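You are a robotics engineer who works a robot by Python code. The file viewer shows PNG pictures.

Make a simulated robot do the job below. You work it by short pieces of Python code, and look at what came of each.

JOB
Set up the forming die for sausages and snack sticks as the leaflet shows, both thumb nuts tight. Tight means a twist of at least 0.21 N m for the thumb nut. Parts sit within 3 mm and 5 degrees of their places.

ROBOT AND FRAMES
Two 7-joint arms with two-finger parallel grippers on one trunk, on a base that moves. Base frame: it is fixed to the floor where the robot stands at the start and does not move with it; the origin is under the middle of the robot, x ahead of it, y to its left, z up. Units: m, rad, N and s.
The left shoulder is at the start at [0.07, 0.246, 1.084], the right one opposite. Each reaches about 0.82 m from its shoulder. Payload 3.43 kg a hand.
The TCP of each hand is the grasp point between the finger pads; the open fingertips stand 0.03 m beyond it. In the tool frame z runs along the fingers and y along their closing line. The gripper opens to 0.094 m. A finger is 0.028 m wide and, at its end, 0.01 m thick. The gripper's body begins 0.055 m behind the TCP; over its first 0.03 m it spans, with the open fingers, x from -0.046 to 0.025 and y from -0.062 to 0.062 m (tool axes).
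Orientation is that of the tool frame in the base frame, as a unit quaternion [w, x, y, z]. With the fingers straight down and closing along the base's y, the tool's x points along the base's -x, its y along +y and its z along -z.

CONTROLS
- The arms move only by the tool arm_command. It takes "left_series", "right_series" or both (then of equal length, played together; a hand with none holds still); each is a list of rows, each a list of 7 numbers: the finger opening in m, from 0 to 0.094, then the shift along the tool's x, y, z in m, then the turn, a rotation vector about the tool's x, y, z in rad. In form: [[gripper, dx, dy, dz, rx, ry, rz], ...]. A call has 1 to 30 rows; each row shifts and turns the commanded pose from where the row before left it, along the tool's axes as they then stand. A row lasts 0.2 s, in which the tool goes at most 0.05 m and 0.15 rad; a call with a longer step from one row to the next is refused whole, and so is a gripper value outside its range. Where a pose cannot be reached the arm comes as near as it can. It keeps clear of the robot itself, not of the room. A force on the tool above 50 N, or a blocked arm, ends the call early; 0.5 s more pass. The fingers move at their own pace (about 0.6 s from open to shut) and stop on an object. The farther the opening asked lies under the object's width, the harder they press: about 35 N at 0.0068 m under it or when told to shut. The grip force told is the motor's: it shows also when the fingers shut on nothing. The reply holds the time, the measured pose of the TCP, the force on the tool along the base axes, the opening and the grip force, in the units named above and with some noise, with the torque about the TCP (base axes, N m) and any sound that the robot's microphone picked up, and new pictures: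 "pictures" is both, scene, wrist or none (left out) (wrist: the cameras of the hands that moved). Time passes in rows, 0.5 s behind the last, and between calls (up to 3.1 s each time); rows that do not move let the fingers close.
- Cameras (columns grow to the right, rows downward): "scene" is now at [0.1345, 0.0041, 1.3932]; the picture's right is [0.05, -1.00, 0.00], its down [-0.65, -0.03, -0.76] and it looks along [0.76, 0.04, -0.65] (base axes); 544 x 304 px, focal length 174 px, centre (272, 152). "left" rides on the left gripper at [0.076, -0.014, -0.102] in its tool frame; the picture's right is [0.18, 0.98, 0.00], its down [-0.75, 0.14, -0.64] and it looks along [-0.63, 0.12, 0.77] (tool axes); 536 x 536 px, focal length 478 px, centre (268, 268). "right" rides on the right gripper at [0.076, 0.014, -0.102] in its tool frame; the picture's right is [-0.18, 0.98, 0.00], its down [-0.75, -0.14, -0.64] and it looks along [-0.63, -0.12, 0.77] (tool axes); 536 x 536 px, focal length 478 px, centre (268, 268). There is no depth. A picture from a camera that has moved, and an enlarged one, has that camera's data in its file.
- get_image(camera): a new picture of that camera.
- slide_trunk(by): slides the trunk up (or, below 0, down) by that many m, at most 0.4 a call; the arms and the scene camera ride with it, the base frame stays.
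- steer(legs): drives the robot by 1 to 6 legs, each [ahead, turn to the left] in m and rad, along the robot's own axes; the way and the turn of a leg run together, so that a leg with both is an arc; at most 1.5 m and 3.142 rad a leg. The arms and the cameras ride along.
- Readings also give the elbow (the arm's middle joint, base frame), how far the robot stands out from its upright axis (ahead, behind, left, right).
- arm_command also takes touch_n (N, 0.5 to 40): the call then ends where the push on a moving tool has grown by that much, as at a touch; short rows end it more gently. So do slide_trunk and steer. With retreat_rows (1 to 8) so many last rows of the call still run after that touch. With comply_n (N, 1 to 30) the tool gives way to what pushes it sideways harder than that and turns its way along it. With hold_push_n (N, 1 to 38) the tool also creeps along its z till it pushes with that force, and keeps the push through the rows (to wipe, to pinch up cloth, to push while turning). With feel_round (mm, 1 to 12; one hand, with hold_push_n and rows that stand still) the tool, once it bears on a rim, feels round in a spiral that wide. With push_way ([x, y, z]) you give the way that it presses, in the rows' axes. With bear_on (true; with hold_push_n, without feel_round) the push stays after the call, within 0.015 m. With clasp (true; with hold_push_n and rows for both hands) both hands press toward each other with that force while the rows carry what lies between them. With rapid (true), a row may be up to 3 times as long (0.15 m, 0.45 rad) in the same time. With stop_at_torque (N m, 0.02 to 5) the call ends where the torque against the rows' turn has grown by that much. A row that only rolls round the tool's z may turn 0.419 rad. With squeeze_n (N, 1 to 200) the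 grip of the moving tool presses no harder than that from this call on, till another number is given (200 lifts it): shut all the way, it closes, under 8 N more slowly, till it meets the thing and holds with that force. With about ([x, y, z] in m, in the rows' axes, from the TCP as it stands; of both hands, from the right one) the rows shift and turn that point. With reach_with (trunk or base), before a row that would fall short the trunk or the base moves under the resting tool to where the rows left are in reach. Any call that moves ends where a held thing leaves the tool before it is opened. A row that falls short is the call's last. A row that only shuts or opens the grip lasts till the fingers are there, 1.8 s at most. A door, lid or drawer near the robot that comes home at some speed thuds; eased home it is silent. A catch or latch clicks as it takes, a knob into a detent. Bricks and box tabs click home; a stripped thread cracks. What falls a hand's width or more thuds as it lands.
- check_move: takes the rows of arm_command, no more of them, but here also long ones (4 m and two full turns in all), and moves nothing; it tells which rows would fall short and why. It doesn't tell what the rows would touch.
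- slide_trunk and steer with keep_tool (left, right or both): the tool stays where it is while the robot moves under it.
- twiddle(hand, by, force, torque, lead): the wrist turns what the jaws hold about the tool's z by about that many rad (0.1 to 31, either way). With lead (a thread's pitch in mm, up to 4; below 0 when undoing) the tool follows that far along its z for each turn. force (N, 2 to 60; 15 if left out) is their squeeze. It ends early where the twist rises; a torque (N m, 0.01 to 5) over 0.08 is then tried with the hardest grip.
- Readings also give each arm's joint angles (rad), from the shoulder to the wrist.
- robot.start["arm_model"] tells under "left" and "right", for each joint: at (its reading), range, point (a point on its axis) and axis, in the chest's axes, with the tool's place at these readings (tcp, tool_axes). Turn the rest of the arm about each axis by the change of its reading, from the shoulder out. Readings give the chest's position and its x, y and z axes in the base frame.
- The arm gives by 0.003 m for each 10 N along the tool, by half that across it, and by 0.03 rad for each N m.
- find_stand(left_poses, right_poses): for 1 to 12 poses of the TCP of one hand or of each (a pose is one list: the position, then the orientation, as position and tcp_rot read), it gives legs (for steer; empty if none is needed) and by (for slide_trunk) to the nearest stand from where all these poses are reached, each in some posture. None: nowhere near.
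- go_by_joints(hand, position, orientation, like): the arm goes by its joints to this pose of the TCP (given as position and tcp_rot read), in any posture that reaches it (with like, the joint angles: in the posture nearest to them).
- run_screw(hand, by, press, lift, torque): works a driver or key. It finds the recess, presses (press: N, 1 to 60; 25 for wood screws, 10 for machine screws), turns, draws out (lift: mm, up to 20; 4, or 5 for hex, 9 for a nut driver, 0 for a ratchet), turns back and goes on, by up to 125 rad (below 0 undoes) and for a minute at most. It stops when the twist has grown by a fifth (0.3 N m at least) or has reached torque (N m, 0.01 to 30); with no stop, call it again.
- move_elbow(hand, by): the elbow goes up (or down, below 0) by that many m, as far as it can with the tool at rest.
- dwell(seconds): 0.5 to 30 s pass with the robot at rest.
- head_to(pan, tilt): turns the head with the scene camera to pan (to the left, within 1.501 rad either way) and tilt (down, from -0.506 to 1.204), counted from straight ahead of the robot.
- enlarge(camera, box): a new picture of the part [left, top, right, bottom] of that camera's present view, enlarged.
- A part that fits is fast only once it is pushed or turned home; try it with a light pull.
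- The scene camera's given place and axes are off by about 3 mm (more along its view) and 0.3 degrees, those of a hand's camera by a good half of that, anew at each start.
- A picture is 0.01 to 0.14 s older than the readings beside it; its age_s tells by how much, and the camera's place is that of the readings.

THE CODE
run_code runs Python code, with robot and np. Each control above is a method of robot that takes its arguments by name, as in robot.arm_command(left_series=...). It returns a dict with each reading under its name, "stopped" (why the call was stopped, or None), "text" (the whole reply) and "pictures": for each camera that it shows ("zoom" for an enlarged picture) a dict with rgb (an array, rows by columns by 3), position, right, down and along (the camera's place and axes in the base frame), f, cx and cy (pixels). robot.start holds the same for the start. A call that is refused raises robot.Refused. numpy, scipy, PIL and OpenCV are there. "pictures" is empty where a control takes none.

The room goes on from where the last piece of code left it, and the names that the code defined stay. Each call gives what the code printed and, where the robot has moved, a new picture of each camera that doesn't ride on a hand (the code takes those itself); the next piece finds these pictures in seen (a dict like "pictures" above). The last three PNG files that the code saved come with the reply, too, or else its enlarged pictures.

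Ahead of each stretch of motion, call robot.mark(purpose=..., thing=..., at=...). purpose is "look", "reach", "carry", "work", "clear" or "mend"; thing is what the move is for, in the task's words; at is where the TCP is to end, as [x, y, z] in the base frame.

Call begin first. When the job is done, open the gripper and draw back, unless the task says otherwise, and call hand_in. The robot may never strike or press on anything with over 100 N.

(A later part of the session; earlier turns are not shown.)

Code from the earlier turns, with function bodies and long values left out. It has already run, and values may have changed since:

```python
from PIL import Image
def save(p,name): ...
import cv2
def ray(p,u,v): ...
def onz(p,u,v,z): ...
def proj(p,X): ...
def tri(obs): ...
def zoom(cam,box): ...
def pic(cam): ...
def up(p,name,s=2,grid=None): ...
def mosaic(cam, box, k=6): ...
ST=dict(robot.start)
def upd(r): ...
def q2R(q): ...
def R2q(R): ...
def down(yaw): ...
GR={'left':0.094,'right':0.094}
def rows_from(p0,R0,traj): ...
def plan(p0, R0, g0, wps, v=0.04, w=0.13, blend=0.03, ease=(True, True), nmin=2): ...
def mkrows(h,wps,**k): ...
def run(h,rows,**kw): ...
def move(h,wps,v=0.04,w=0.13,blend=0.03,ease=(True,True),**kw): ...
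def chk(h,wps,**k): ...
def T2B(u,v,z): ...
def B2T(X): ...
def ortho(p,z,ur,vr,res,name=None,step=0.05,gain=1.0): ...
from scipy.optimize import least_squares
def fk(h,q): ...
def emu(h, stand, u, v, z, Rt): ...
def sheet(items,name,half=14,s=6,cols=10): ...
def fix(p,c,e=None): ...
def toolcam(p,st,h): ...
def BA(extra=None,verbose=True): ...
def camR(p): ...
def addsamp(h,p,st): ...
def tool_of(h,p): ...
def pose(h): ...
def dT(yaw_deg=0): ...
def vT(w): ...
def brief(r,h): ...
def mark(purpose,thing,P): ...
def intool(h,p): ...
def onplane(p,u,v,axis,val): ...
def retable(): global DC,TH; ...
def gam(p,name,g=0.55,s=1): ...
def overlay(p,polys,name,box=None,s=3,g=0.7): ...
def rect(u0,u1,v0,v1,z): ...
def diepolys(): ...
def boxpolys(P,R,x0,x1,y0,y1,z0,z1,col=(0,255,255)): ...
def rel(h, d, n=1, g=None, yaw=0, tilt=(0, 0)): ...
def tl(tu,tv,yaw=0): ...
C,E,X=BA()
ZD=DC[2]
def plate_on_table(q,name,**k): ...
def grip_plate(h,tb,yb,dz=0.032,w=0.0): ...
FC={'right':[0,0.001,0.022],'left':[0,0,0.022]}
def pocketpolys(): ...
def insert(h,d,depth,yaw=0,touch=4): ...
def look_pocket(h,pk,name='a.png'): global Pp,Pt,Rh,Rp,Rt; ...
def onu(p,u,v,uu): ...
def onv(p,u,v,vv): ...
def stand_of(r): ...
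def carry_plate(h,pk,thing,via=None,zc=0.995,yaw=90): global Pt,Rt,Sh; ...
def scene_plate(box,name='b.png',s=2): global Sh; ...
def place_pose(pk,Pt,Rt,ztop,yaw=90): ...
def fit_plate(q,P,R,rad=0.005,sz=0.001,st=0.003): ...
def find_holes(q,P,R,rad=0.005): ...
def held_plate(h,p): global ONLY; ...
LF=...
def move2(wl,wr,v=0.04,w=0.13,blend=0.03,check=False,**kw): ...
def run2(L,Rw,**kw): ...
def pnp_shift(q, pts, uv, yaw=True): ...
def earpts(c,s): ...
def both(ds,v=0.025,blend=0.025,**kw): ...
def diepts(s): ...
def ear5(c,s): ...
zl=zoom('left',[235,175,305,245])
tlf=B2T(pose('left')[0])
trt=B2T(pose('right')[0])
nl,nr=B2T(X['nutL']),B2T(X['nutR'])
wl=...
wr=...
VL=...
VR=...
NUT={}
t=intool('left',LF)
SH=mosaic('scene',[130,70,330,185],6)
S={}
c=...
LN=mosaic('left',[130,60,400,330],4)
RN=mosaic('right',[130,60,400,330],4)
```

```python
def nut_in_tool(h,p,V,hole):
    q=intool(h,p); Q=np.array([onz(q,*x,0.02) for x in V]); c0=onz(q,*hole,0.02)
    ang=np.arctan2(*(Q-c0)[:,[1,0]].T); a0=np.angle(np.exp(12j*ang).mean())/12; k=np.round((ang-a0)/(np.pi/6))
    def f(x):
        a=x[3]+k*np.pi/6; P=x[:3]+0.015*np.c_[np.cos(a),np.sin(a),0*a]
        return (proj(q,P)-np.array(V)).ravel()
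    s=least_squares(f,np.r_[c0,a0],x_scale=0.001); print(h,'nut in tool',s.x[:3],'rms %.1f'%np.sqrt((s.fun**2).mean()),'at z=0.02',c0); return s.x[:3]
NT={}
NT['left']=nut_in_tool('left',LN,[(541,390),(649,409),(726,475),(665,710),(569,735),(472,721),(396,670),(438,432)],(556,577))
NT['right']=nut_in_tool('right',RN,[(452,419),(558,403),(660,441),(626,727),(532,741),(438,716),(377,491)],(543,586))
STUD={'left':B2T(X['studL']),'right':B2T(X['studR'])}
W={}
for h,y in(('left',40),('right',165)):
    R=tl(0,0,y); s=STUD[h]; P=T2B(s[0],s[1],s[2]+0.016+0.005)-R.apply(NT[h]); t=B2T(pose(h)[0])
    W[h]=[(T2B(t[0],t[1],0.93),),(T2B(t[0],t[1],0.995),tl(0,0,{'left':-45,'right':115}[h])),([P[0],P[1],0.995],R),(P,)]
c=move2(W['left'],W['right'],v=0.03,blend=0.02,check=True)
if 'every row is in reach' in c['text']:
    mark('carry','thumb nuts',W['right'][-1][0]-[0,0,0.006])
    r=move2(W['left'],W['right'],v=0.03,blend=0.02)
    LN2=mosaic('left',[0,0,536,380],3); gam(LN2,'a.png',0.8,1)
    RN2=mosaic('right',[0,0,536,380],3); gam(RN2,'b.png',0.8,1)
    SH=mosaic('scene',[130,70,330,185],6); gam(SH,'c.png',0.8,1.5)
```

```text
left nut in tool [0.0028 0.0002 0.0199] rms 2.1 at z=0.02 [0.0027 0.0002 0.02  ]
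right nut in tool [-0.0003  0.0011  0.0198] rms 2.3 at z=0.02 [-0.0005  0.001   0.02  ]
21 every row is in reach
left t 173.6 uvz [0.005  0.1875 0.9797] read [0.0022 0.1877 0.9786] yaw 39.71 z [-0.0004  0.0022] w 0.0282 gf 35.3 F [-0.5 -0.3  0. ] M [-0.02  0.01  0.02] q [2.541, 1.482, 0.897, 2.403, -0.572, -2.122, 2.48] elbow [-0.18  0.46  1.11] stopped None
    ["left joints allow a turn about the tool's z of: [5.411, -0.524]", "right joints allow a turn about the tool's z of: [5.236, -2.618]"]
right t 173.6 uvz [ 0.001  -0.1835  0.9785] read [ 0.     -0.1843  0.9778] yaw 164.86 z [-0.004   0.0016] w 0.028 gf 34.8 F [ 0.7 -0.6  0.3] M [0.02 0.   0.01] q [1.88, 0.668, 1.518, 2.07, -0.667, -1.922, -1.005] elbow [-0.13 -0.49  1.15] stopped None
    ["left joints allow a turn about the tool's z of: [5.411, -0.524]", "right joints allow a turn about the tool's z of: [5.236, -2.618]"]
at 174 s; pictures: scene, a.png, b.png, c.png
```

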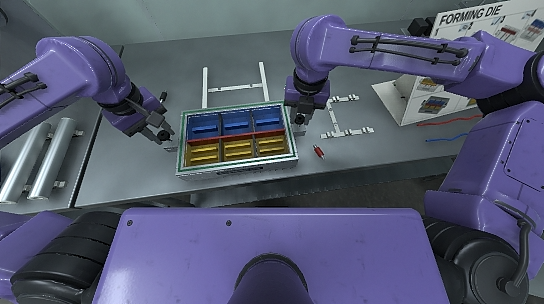

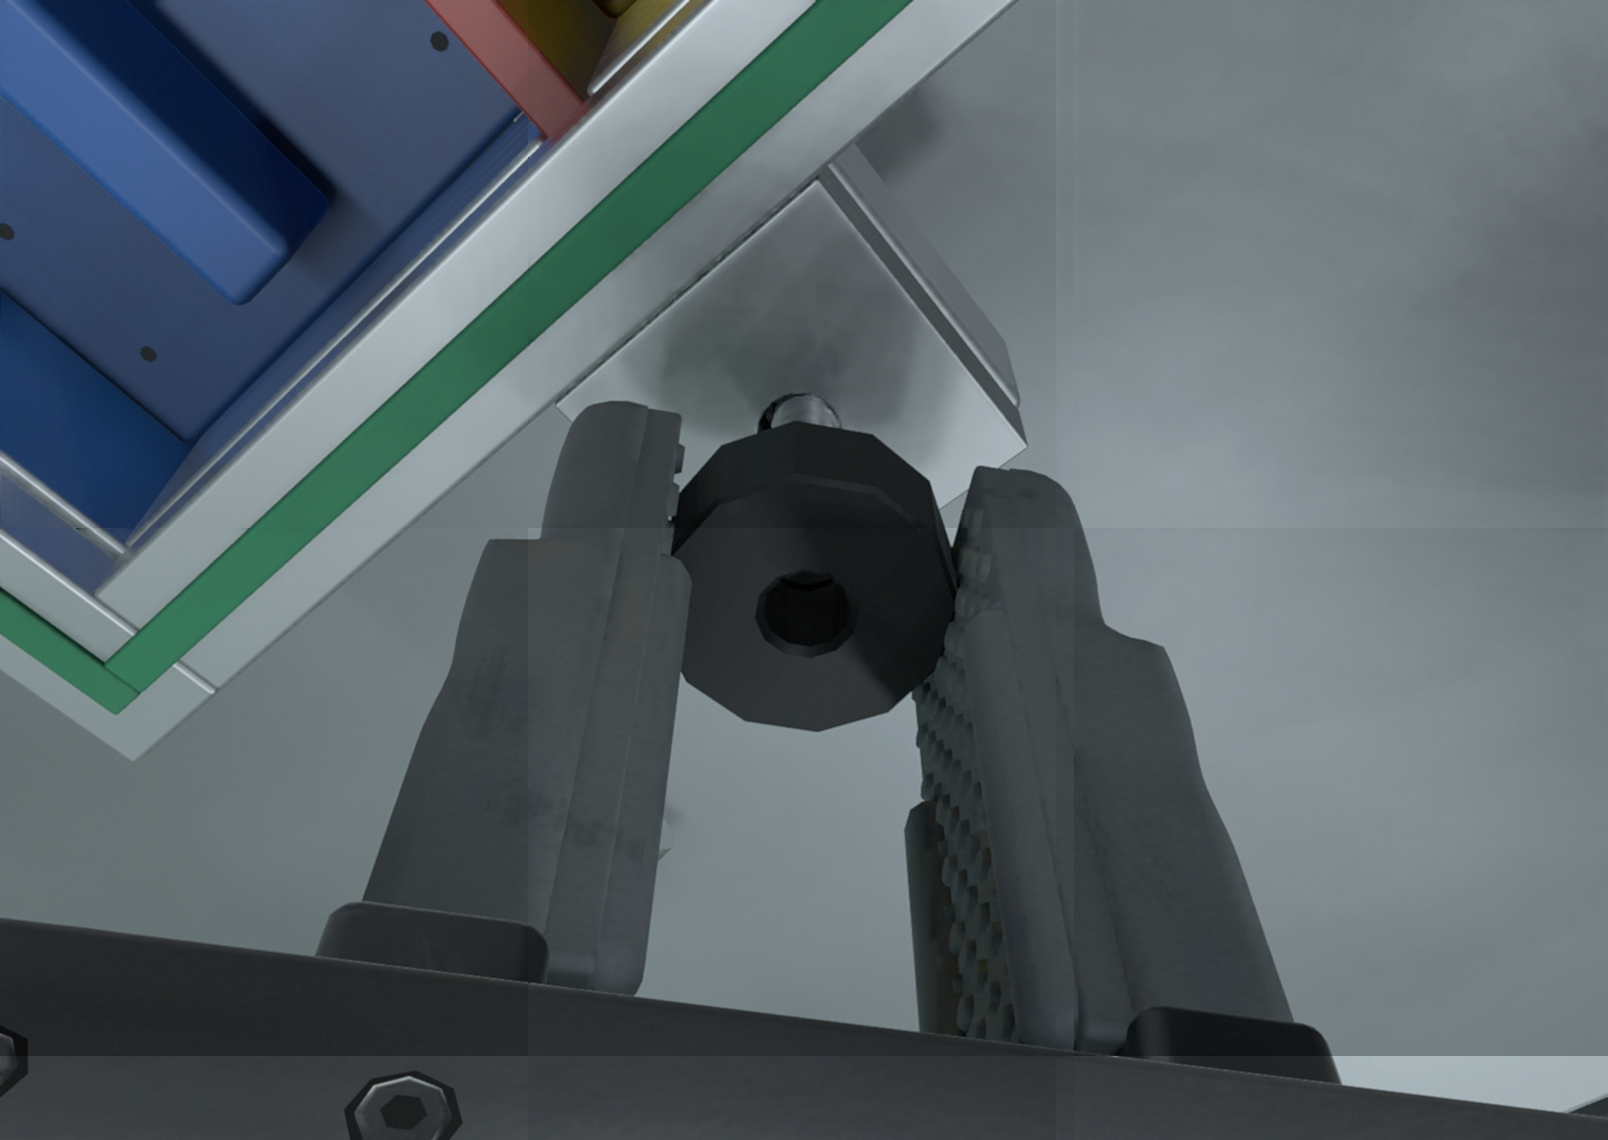

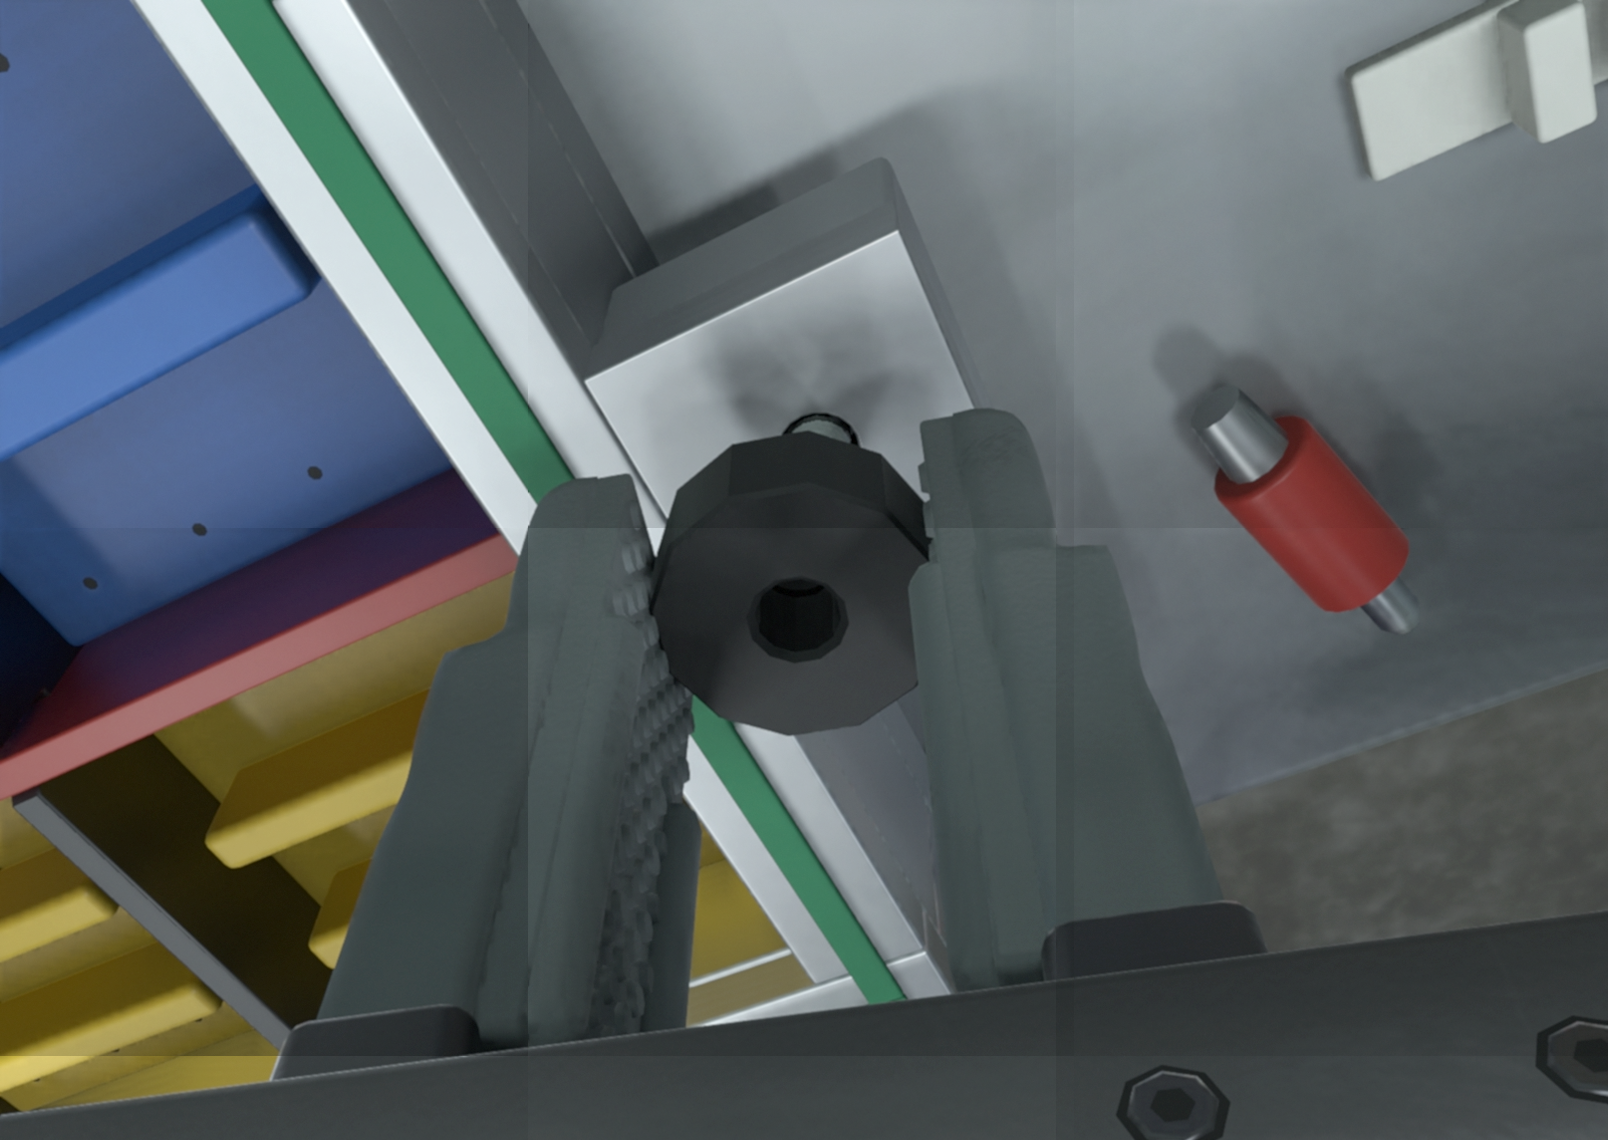

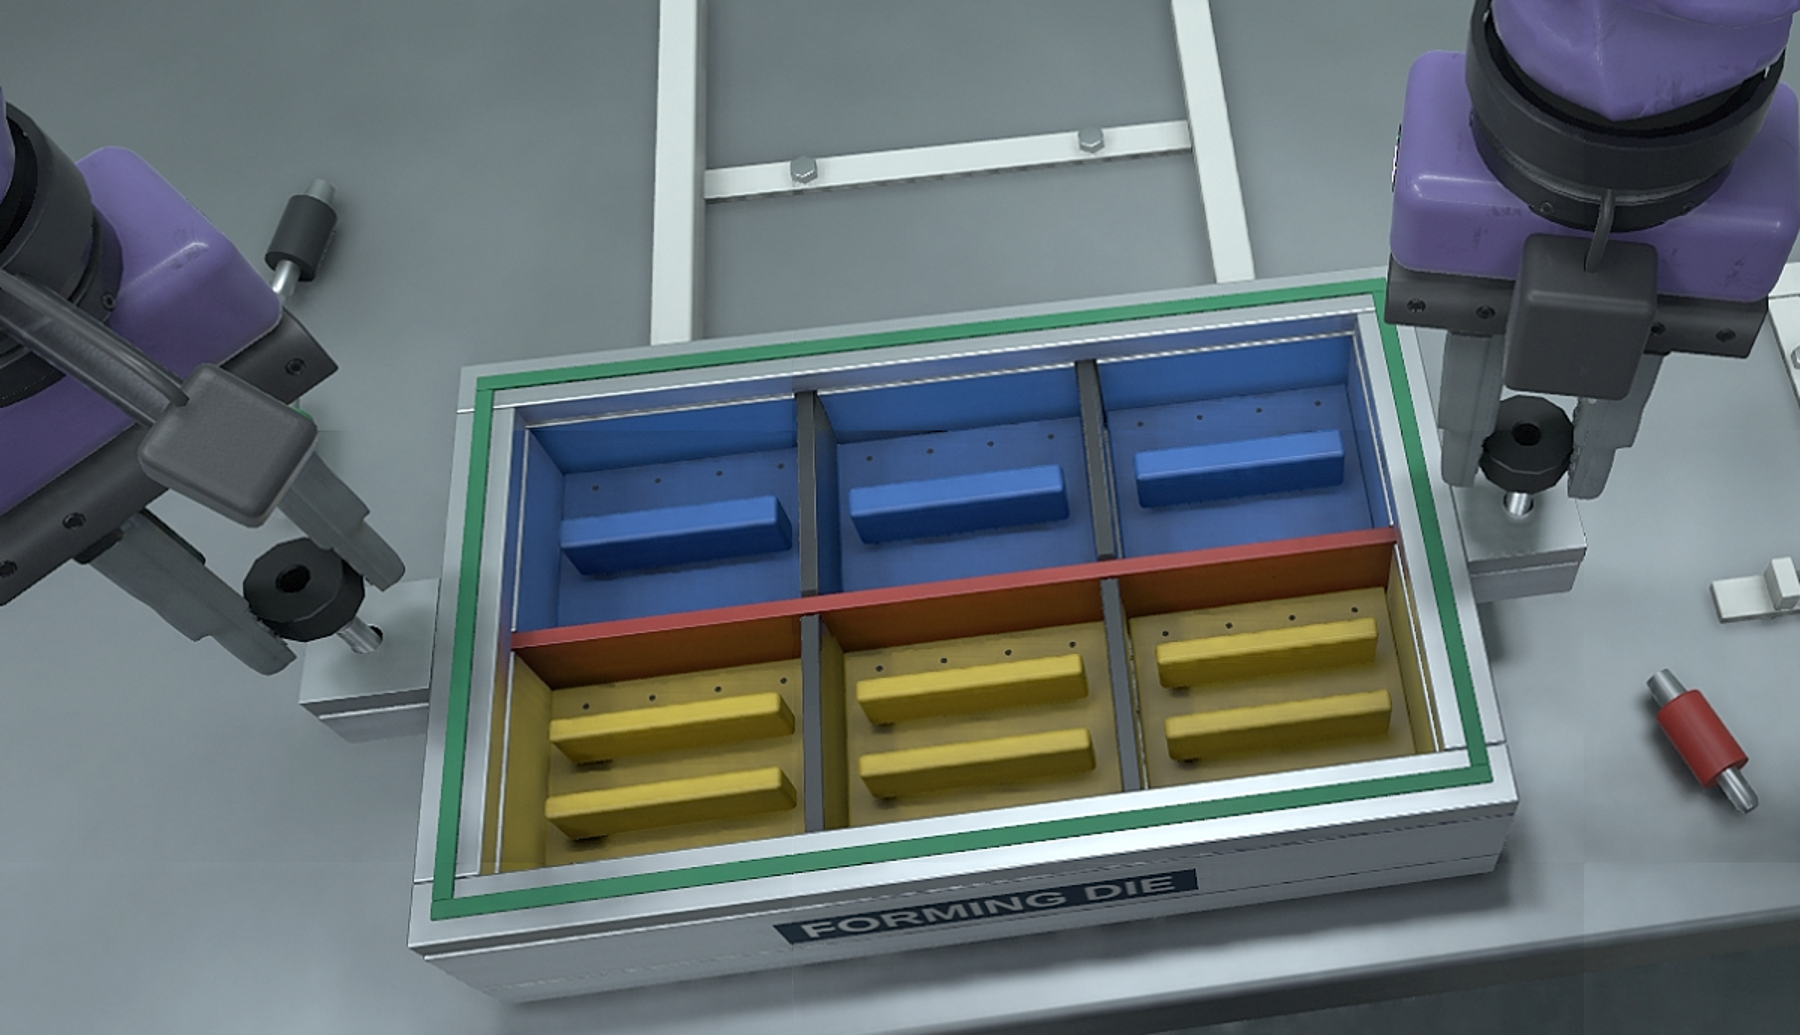

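```python
ZE=ZD+0.010
e=earpts((0.0007,0.1855,ZE),1)
a=pnp_shift(fix(LN2,'left'),[e[3],e[1],e[4],e[5],e[6]],[(819,179),(1028,448),(555,405),(132,762),(116,714)])
P,R=tool_of('left',LN2); nl=B2T(P+R.apply(NT['left']))-a; print('left nut top',nl,'stud',STUD['left'])
print(' scene',B2T(onz(fix(SH,'scene'),292/1.5,578/1.5,nl[2])))
e=earpts((0.0,-0.186,ZE),-1)
b=pnp_shift(fix(RN2,'right'),[e[4],e[2],(-0.0845,-0.1447,ZE),(-0.0845,-0.1647,ZE)],[(585,381),(899,230),(816,983),(925,953)])
P,R=tool_of('right',RN2); nr=B2T(P+R.apply(NT['right']))-b; print('right nut top',nr,'stud',STUD['right'])
print(' scene',B2T(onz(fix(SH,'scene'),1526/1.5,433/1.5,nr[2])))
def circ(c,r_,z): return [T2B(c[0]+r_*np.cos(t),c[1]+r_*np.sin(t),z) for t in np.linspace(0,2*np.pi,37)]
I=[]
for h,p,s,n in(('left',LN2,a,nl),('right',RN2,b,nr)):
    I.append(overlay(fix(p,h),[((255,255,0),circ(STUD[h]+s,0.004,ZE+s[2])),((0,255,255),circ(n+s,0.004,ZE+s[2]))],None,(730,360,890,500),5))
J=Image.new('RGB',(1600,700)); J.paste(I[0],(0,0)); J.paste(I[1],(800,0)); J.save('a.png')
```

```text
rms 0.84 shift [ 1.354  -1.1583  0.9053] yaw -0.44
left nut top [0.0013 0.187  0.9588] stud [-0.0002  0.1856  0.9381]
 scene [0.0023 0.1885 0.9588]
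  rms 2.13 shift [-0.0017 -1.1135  1.4302] yaw -0.17
right nut top [ 0.0003 -0.1833  0.9573] stud [-0.0001 -0.1859  0.9381]
 scene [ 0.003  -0.1841  0.9573]
at 174 s; pictures: a.png
```

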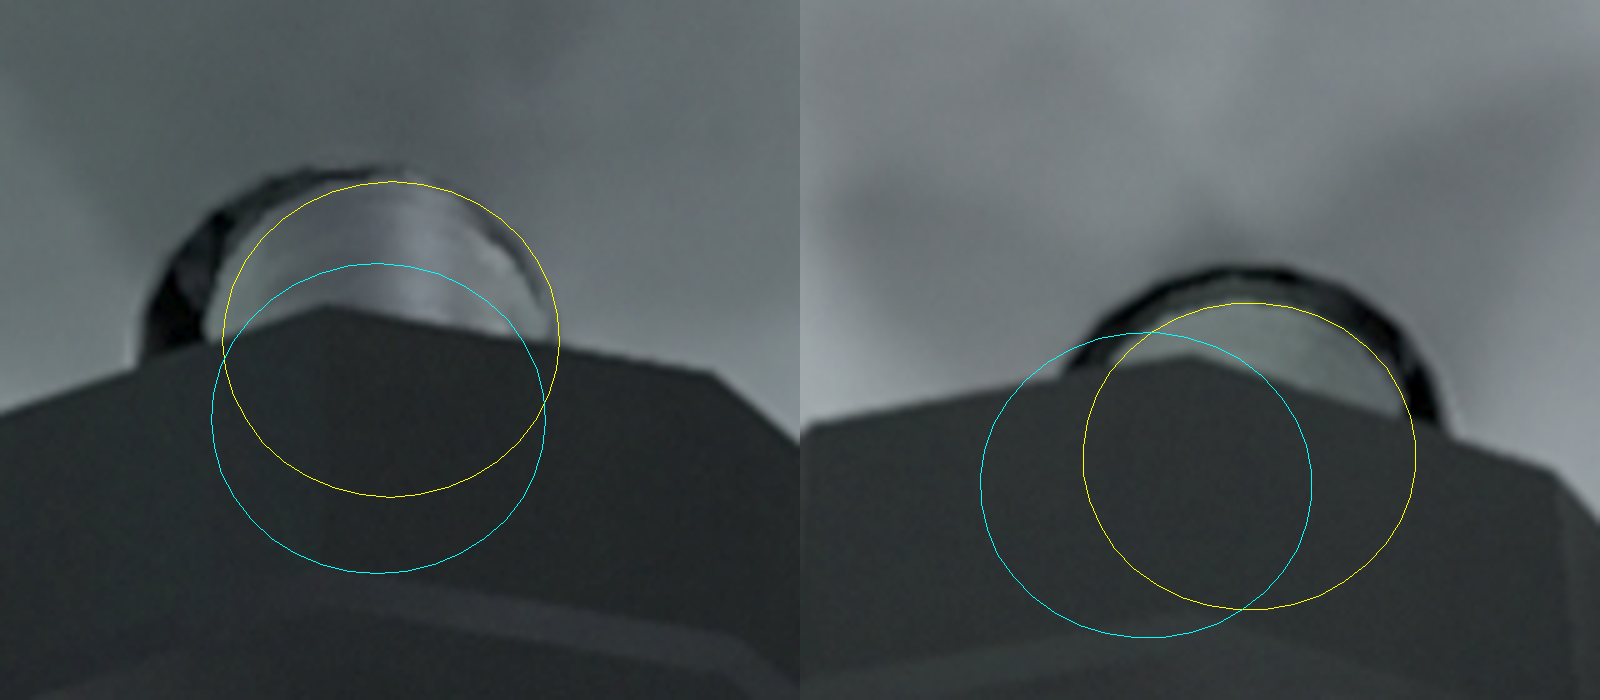

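```python
P0=pose('left')[0]
mark('carry','left thumb nut',P0-[0,0,0.008])
r=run('left',rel('left',[-0.0018,-0.0019,-0.001])+rel('left',[0,0,-0.012],n=6),touch_n=4)
print('down',P0[2]-pose('left')[0][2])
LN3=mosaic('left',[0,0,536,380],3); gam(LN3,'a.png',0.8,1)
z=zoom('scene',[145,120,205,160]); gam(z,'b.png',0.7,2)
```

```text
left t 175.4 uvz [0.002  0.1853 0.9678] read [-0.0005  0.1846  0.9664] yaw 39.80 z [0.0034 0.0028] w 0.0282 gf 34.5 F [0.9 1.9 0.3] M [ 0.06 -0.02  0.03] q [2.52, 1.491, 0.88, 2.423, -0.63, -2.087, 2.468] elbow [-0.19  0.46  1.11] stopped None
    ["left joints allow a turn about the tool's z of: [5.411, -0.524]"]
down 0.011875080800294424
at 175 s; pictures: scene, a.png, b.png
```

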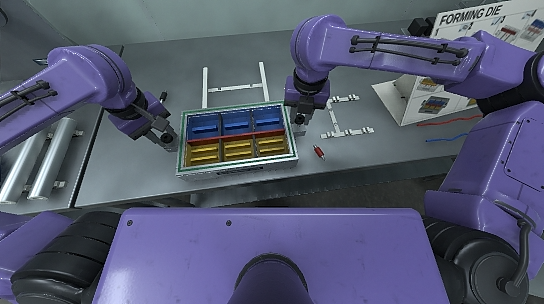

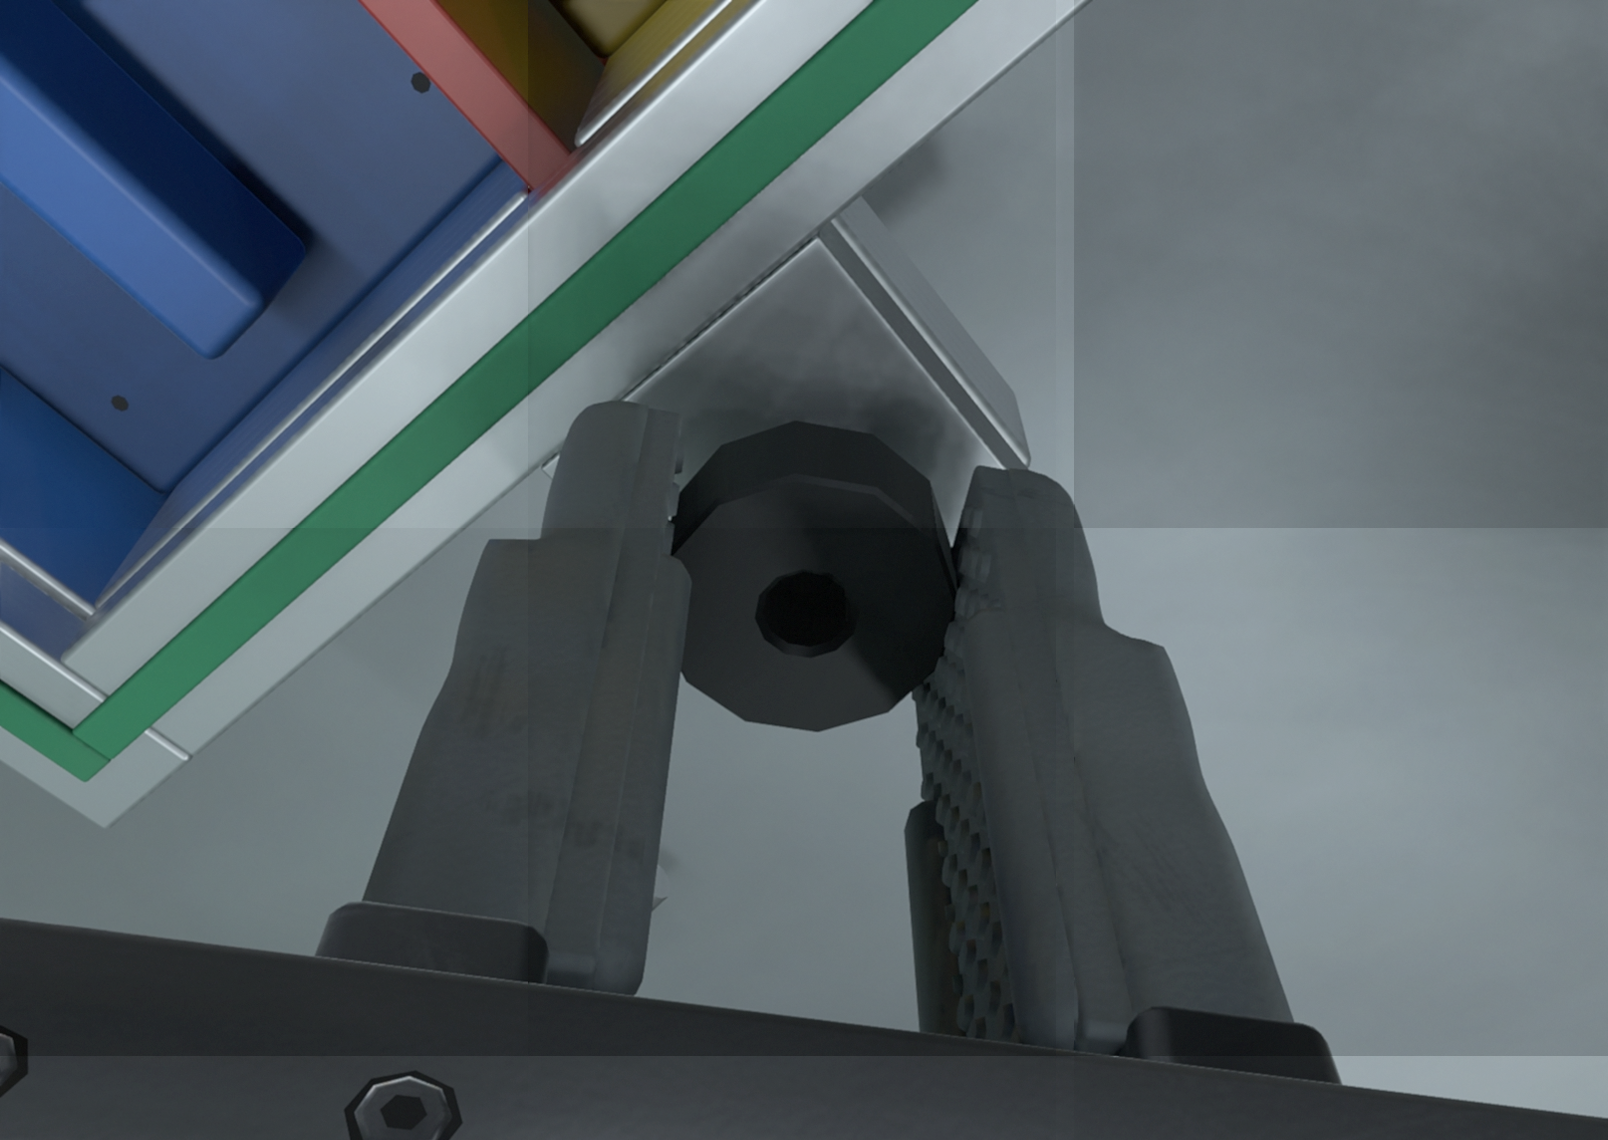

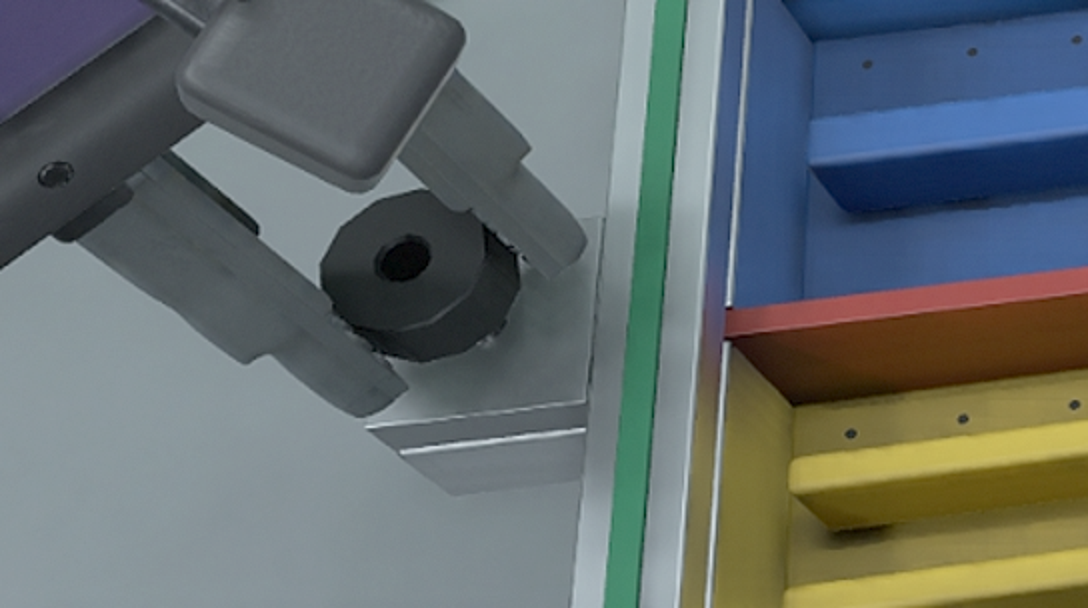

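```python
def turn_rows(g,ang,lead=0.0,step=0.40):
    n=max(2,int(np.ceil(abs(ang)/step+1)))
    w=np.ones(n); w[0]=w[-1]=0.5; w=w/w.sum()*ang
    return [[g,0,0,float(lead*a/(2*np.pi)),0,0,float(a)] for a in w]
P0=pose('left')[0]
mark('work','left thumb nut',T2B(STUD['left'][0],STUD['left'][1],0.958))
rows=turn_rows(0.0,5.1); d=rel('left',[0.0002,0.0004,0])[0]; rows[0][1:3]=d[1:3]
r=run('left',[[0.0,0,0,0,0,0,0]]*2+rows,hold_push_n=4,stop_at_torque=0.15)
print('down',P0[2]-pose('left')[0][2])
LN3=mosaic('left',[0,0,536,380],3); gam(LN3,'a.png',0.8,1)
z=zoom('scene',[145,120,205,160]); gam(z,'b.png',0.7,2)
```

```text
left t 179.1 uvz [0.0023 0.1869 0.9621] read [0.0008 0.1863 0.9643] yaw 107.83 z [-0.0018  0.0008] w 0.0282 gf 35.1 F [1.6 0.6 3.6] M [0.05 0.03 0.04] q [2.402, 1.503, 0.984, 2.423, -0.639, -2.094, -2.627] elbow [-0.19  0.46  1.11] stopped None
    ["left joints allow a turn about the tool's z of: [0.349, -5.585]"]
down 0.005714016383133846
at 179 s; pictures: scene, a.png, b.png
```

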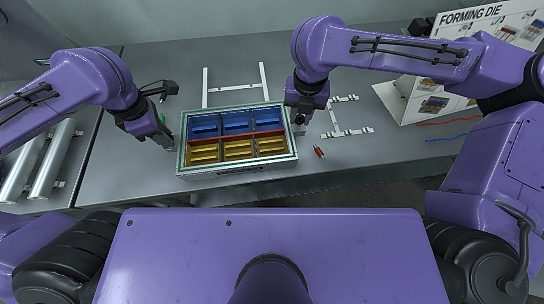

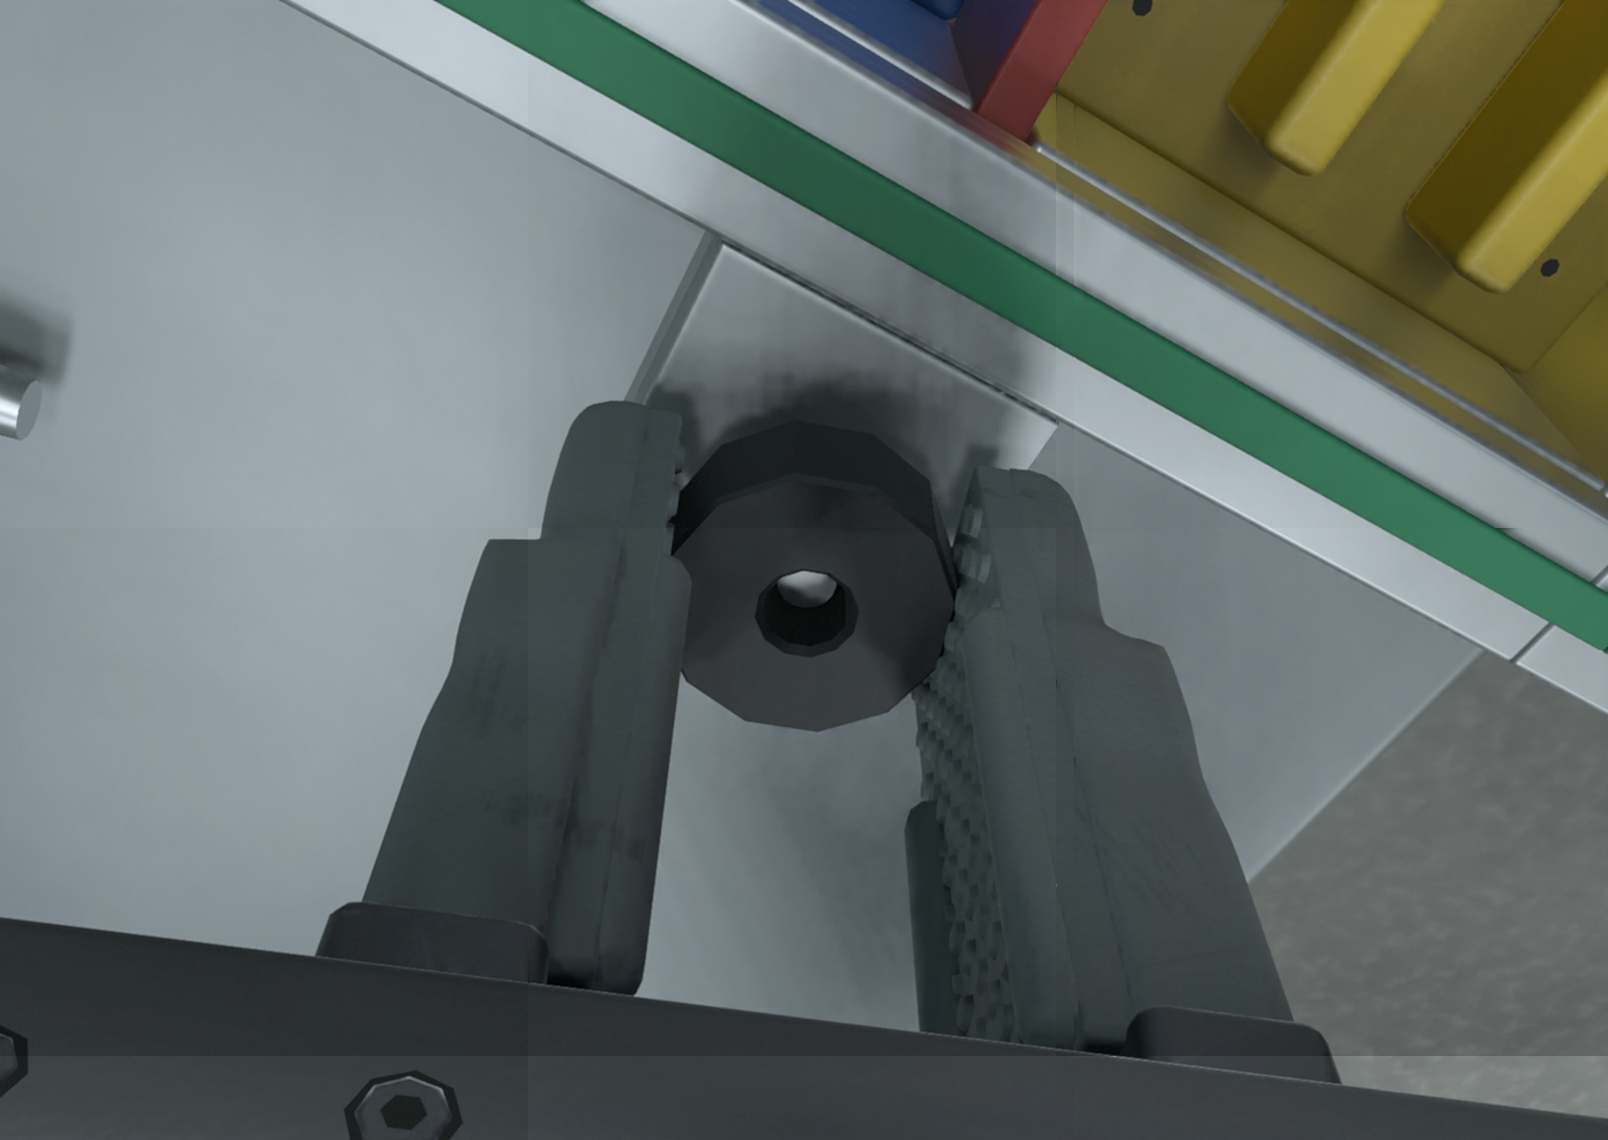

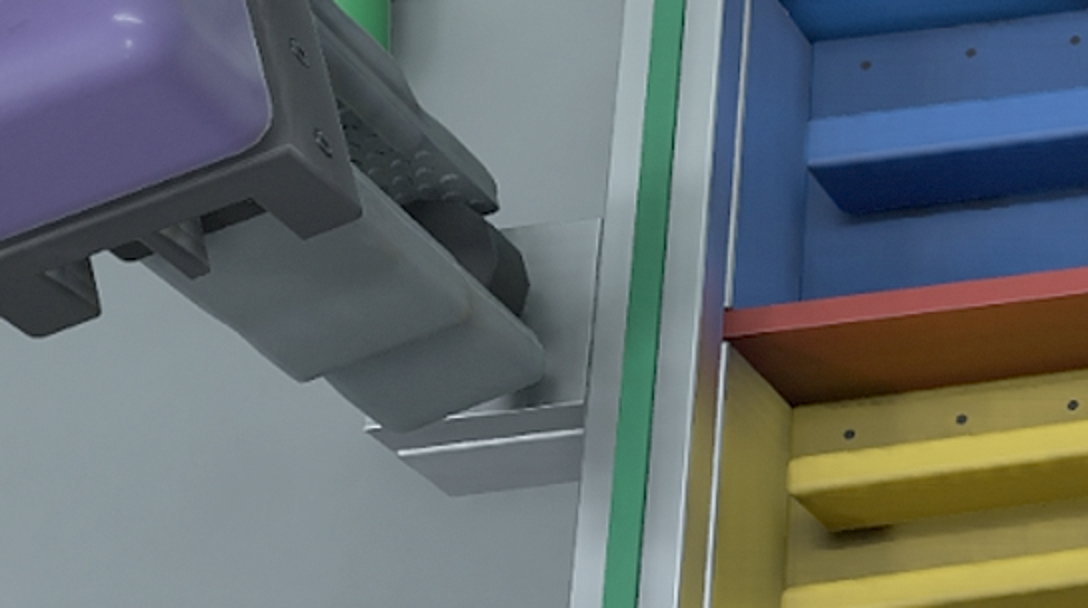

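```python
def stud_depth(h,p,uv):
    q=intool(h,p); o,d=ray(q,*uv); c=NT[h]
    zs=np.linspace(0.01,0.04,601); pts=o+d*((zs-o[2])/d[2])[:,None]; rr=np.linalg.norm(pts[:,:2]-c[:2],axis=1); far=pts[:,0]<c[0]
    i=np.argmin(np.abs(rr-0.003)+~far); return zs[i]-c[2]
print('stud tip under the nut top',stud_depth('left',LN3,(806,607)))
P0=pose('left')[0]
r=upd(robot.twiddle(hand='left',by=31,force=15,torque=0.3,lead=1.25)); brief(r,'left'); print(r['text'])
GR['left']=r['left_width']
print('down',P0[2]-pose('left')[0][2])
LN4=mosaic('left',[0,0,536,380],3); gam(LN4,'a.png',0.8,1)
z=zoom('scene',[145,120,205,160]); gam(z,'b.png',0.7,2)
```

```text
stud tip under the nut top 0.005705929245237475
left t 233.7 uvz [0.0012 0.1862 0.9585] read [0.001  0.1856 0.9583] yaw -99.73 z [ 0.0039 -0.0083] w 0.0445 gf 0.1 F [-0.4 -0.7  0.4] M [-0.03 -0.02  0.  ] q [2.937, 1.464, 0.426, 2.431, -0.681, -1.986, -0.04] elbow [-0.19  0.46  1.12] stopped the twist at the wrist rose to the torque asked for
    ['left_mean force: [-0.52, 0.2, 0.36]', 'right_mean force: [0.38, -0.34, -0.41]', 'fingers rolled: 20.351', 'strokes: 9', 'stopped: the twist at the wrist rose to the torque asked for']
clock: 233.7
left_position: [0.5229, 0.396, 0.9583]
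left_tcp_rot: [0.006, 0.64, 0.769, 0.0]
left_force: [-0.1, -0.8, 0.4]
left_mean force: [-0.52, 0.2, 0.36]
left_moment: [-0.02, -0.03, 0.0]
left_width: 0.0445
left_grip_force: 0.1
left_joint angles: [2.937, 1.464, 0.426, 2.431, -0.681, -1.986, -0.04]
left_elbow: [0.2438, 0.5864, 1.1205]
right_position: [0.6497, 0.0481, 0.9775]
right_tcp_rot: [0.0, 0.999, 0.045, -0.001]
right_force: [0.4, -0.4, 0.0]
right_mean force: [0.38, -0.34, -0.41]
right_moment: [0.02, 0.02, -0.01]
right_width: 0.028
right_grip_force: 35.0
right_joint angles: [1.88, 0.67, 1.518, 2.072, -0.667, -1.92, -1.005]
right_elbow: [0.6311, -0.289, 1.1579]
trunk travel left (down, up): [-0.664, 0.176]
robot x, y, heading: [0.2552, 0.0448, 0.21]
stands out: [0.493, 0.272, 0.604, 0.465]
chest position: [0.2541, 0.0446, 1.0841]
chest axes: [[0.9782, 0.2075, -0.0002], [-0.2075, 0.9782, -0.0001], [0.0002, 0.0001, 1.0]]
head pan, tilt: [0.002, 1.148]
fingers rolled: 20.351
strokes: 9
stopped: the twist at the wrist rose to the torque asked for
down 0.0035715667707032495
at 234 s; pictures: scene, a.png, b.png
```

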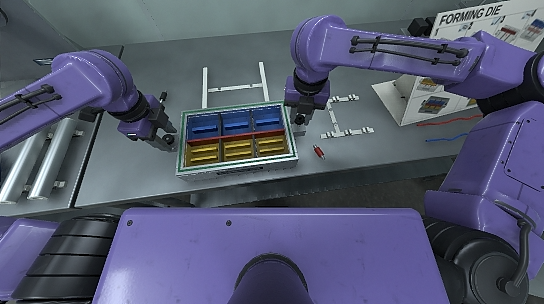

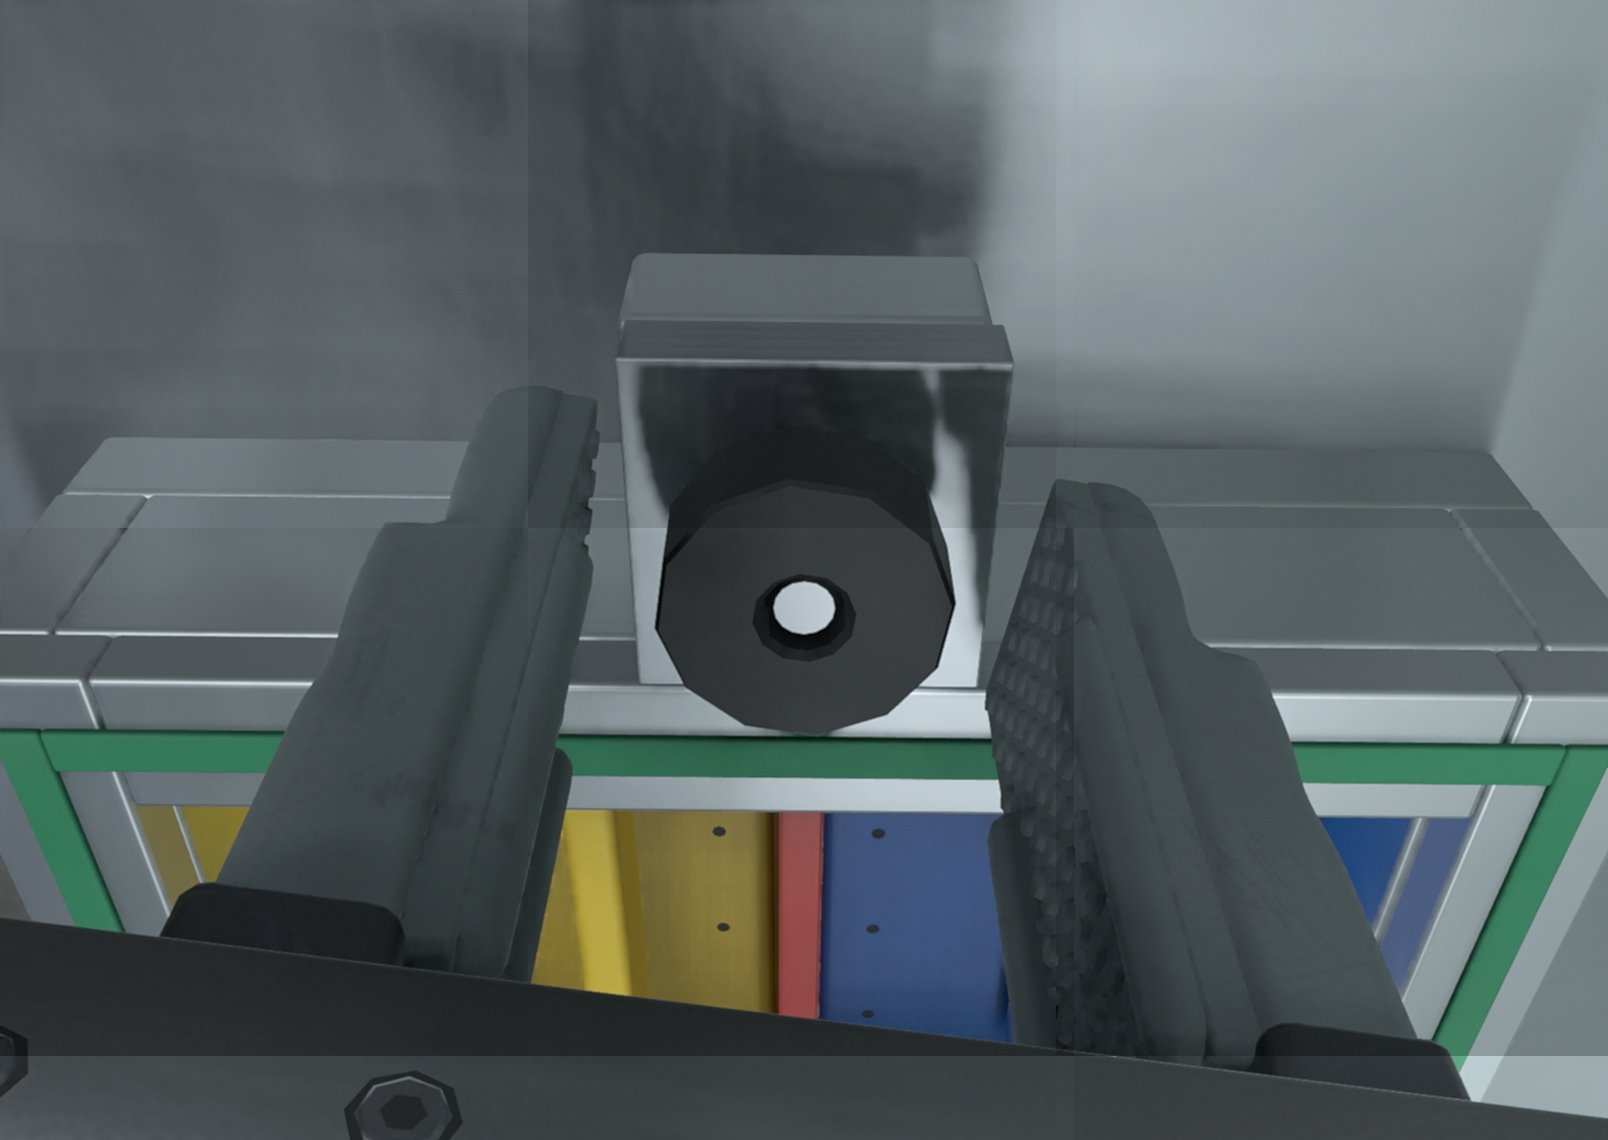

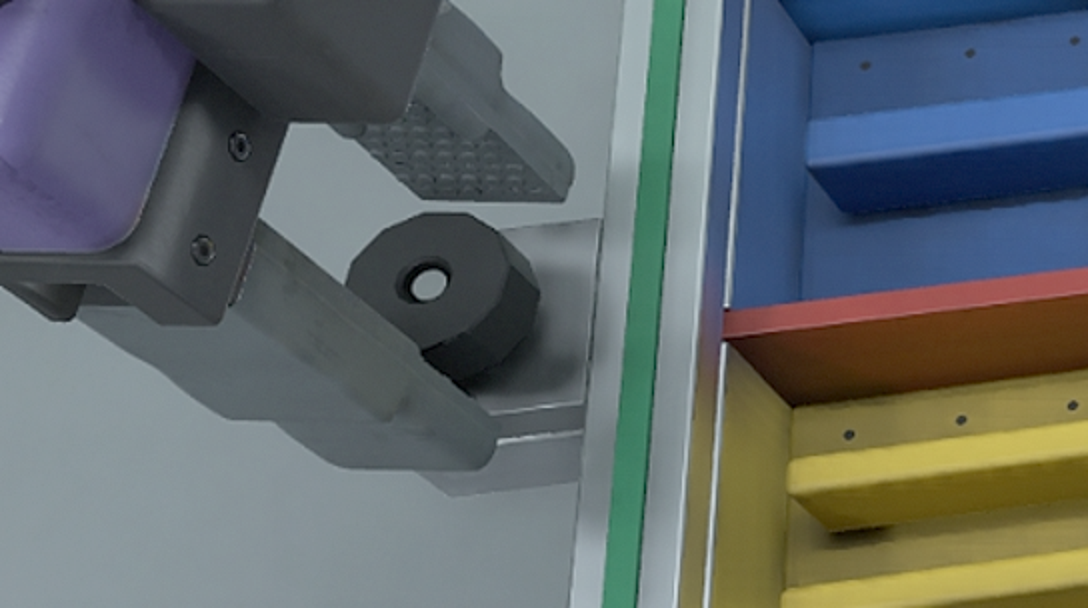

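```python
t=B2T(pose('left')[0])
mark('clear','left thumb nut',T2B(0.08,0.28,1.1))
r=move('left',[(T2B(t[0],t[1],1.02),None,0.06),(T2B(0.08,0.28,1.1),None,0.09)],v=0.035)
P0=pose('right')[0]; print(B2T(P0))
RN3=mosaic('right',[0,0,536,380],3)
sh=cv2.phaseCorrelate(cv2.cvtColor(RN2['rgb'][0:380,540:1040],cv2.COLOR_RGB2GRAY).astype(np.float32),cv2.cvtColor(RN3['rgb'][0:380,540:1040],cv2.COLOR_RGB2GRAY).astype(np.float32),cv2.createHanningWindow((500,380),cv2.CV_32F)); print('picture shift since measuring',sh)
if np.hypot(*sh[0])<3:
    mark('carry','right thumb nut',P0-[0,0,0.015])
    r=run('right',rel('right',[-0.0016,-0.0024,-0.001])+rel('right',[0,0,-0.014],n=7),touch_n=4)
    print('down',P0[2]-pose('right')[0][2])
RN3=mosaic('right',[0,0,536,380],3); gam(RN3,'a.png',0.8,1)
z=zoom('scene',[270,100,330,140]); gam(z,'b.png',0.7,2)
z=zoom('scene',[145,120,205,160]); gam(z,'c.png',0.7,2)
```

```text
left t 235.9 uvz [0.0794 0.2794 1.1015] read [0.0785 0.2797 1.1011] yaw -99.65 z [ 0.0055 -0.0126] w 0.09 gf 0.0 F [-0.2 -0.6  0.7] M [-0.01 -0.03  0.  ] q [2.7, 1.361, 0.948, 1.888, -0.175, -2.559, -0.033] elbow [-0.18  0.45  1.15] stopped None
    ["left joints allow a turn about the tool's z of: [3.142, -3.142]"]
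[ 0.0005 -0.1836  0.9783]
picture shift since measuring ((-3.8407450241733727, -1.9513311956211794), 0.9643725821177165)
at 236 s; pictures: scene, a.png, b.png, c.png
```

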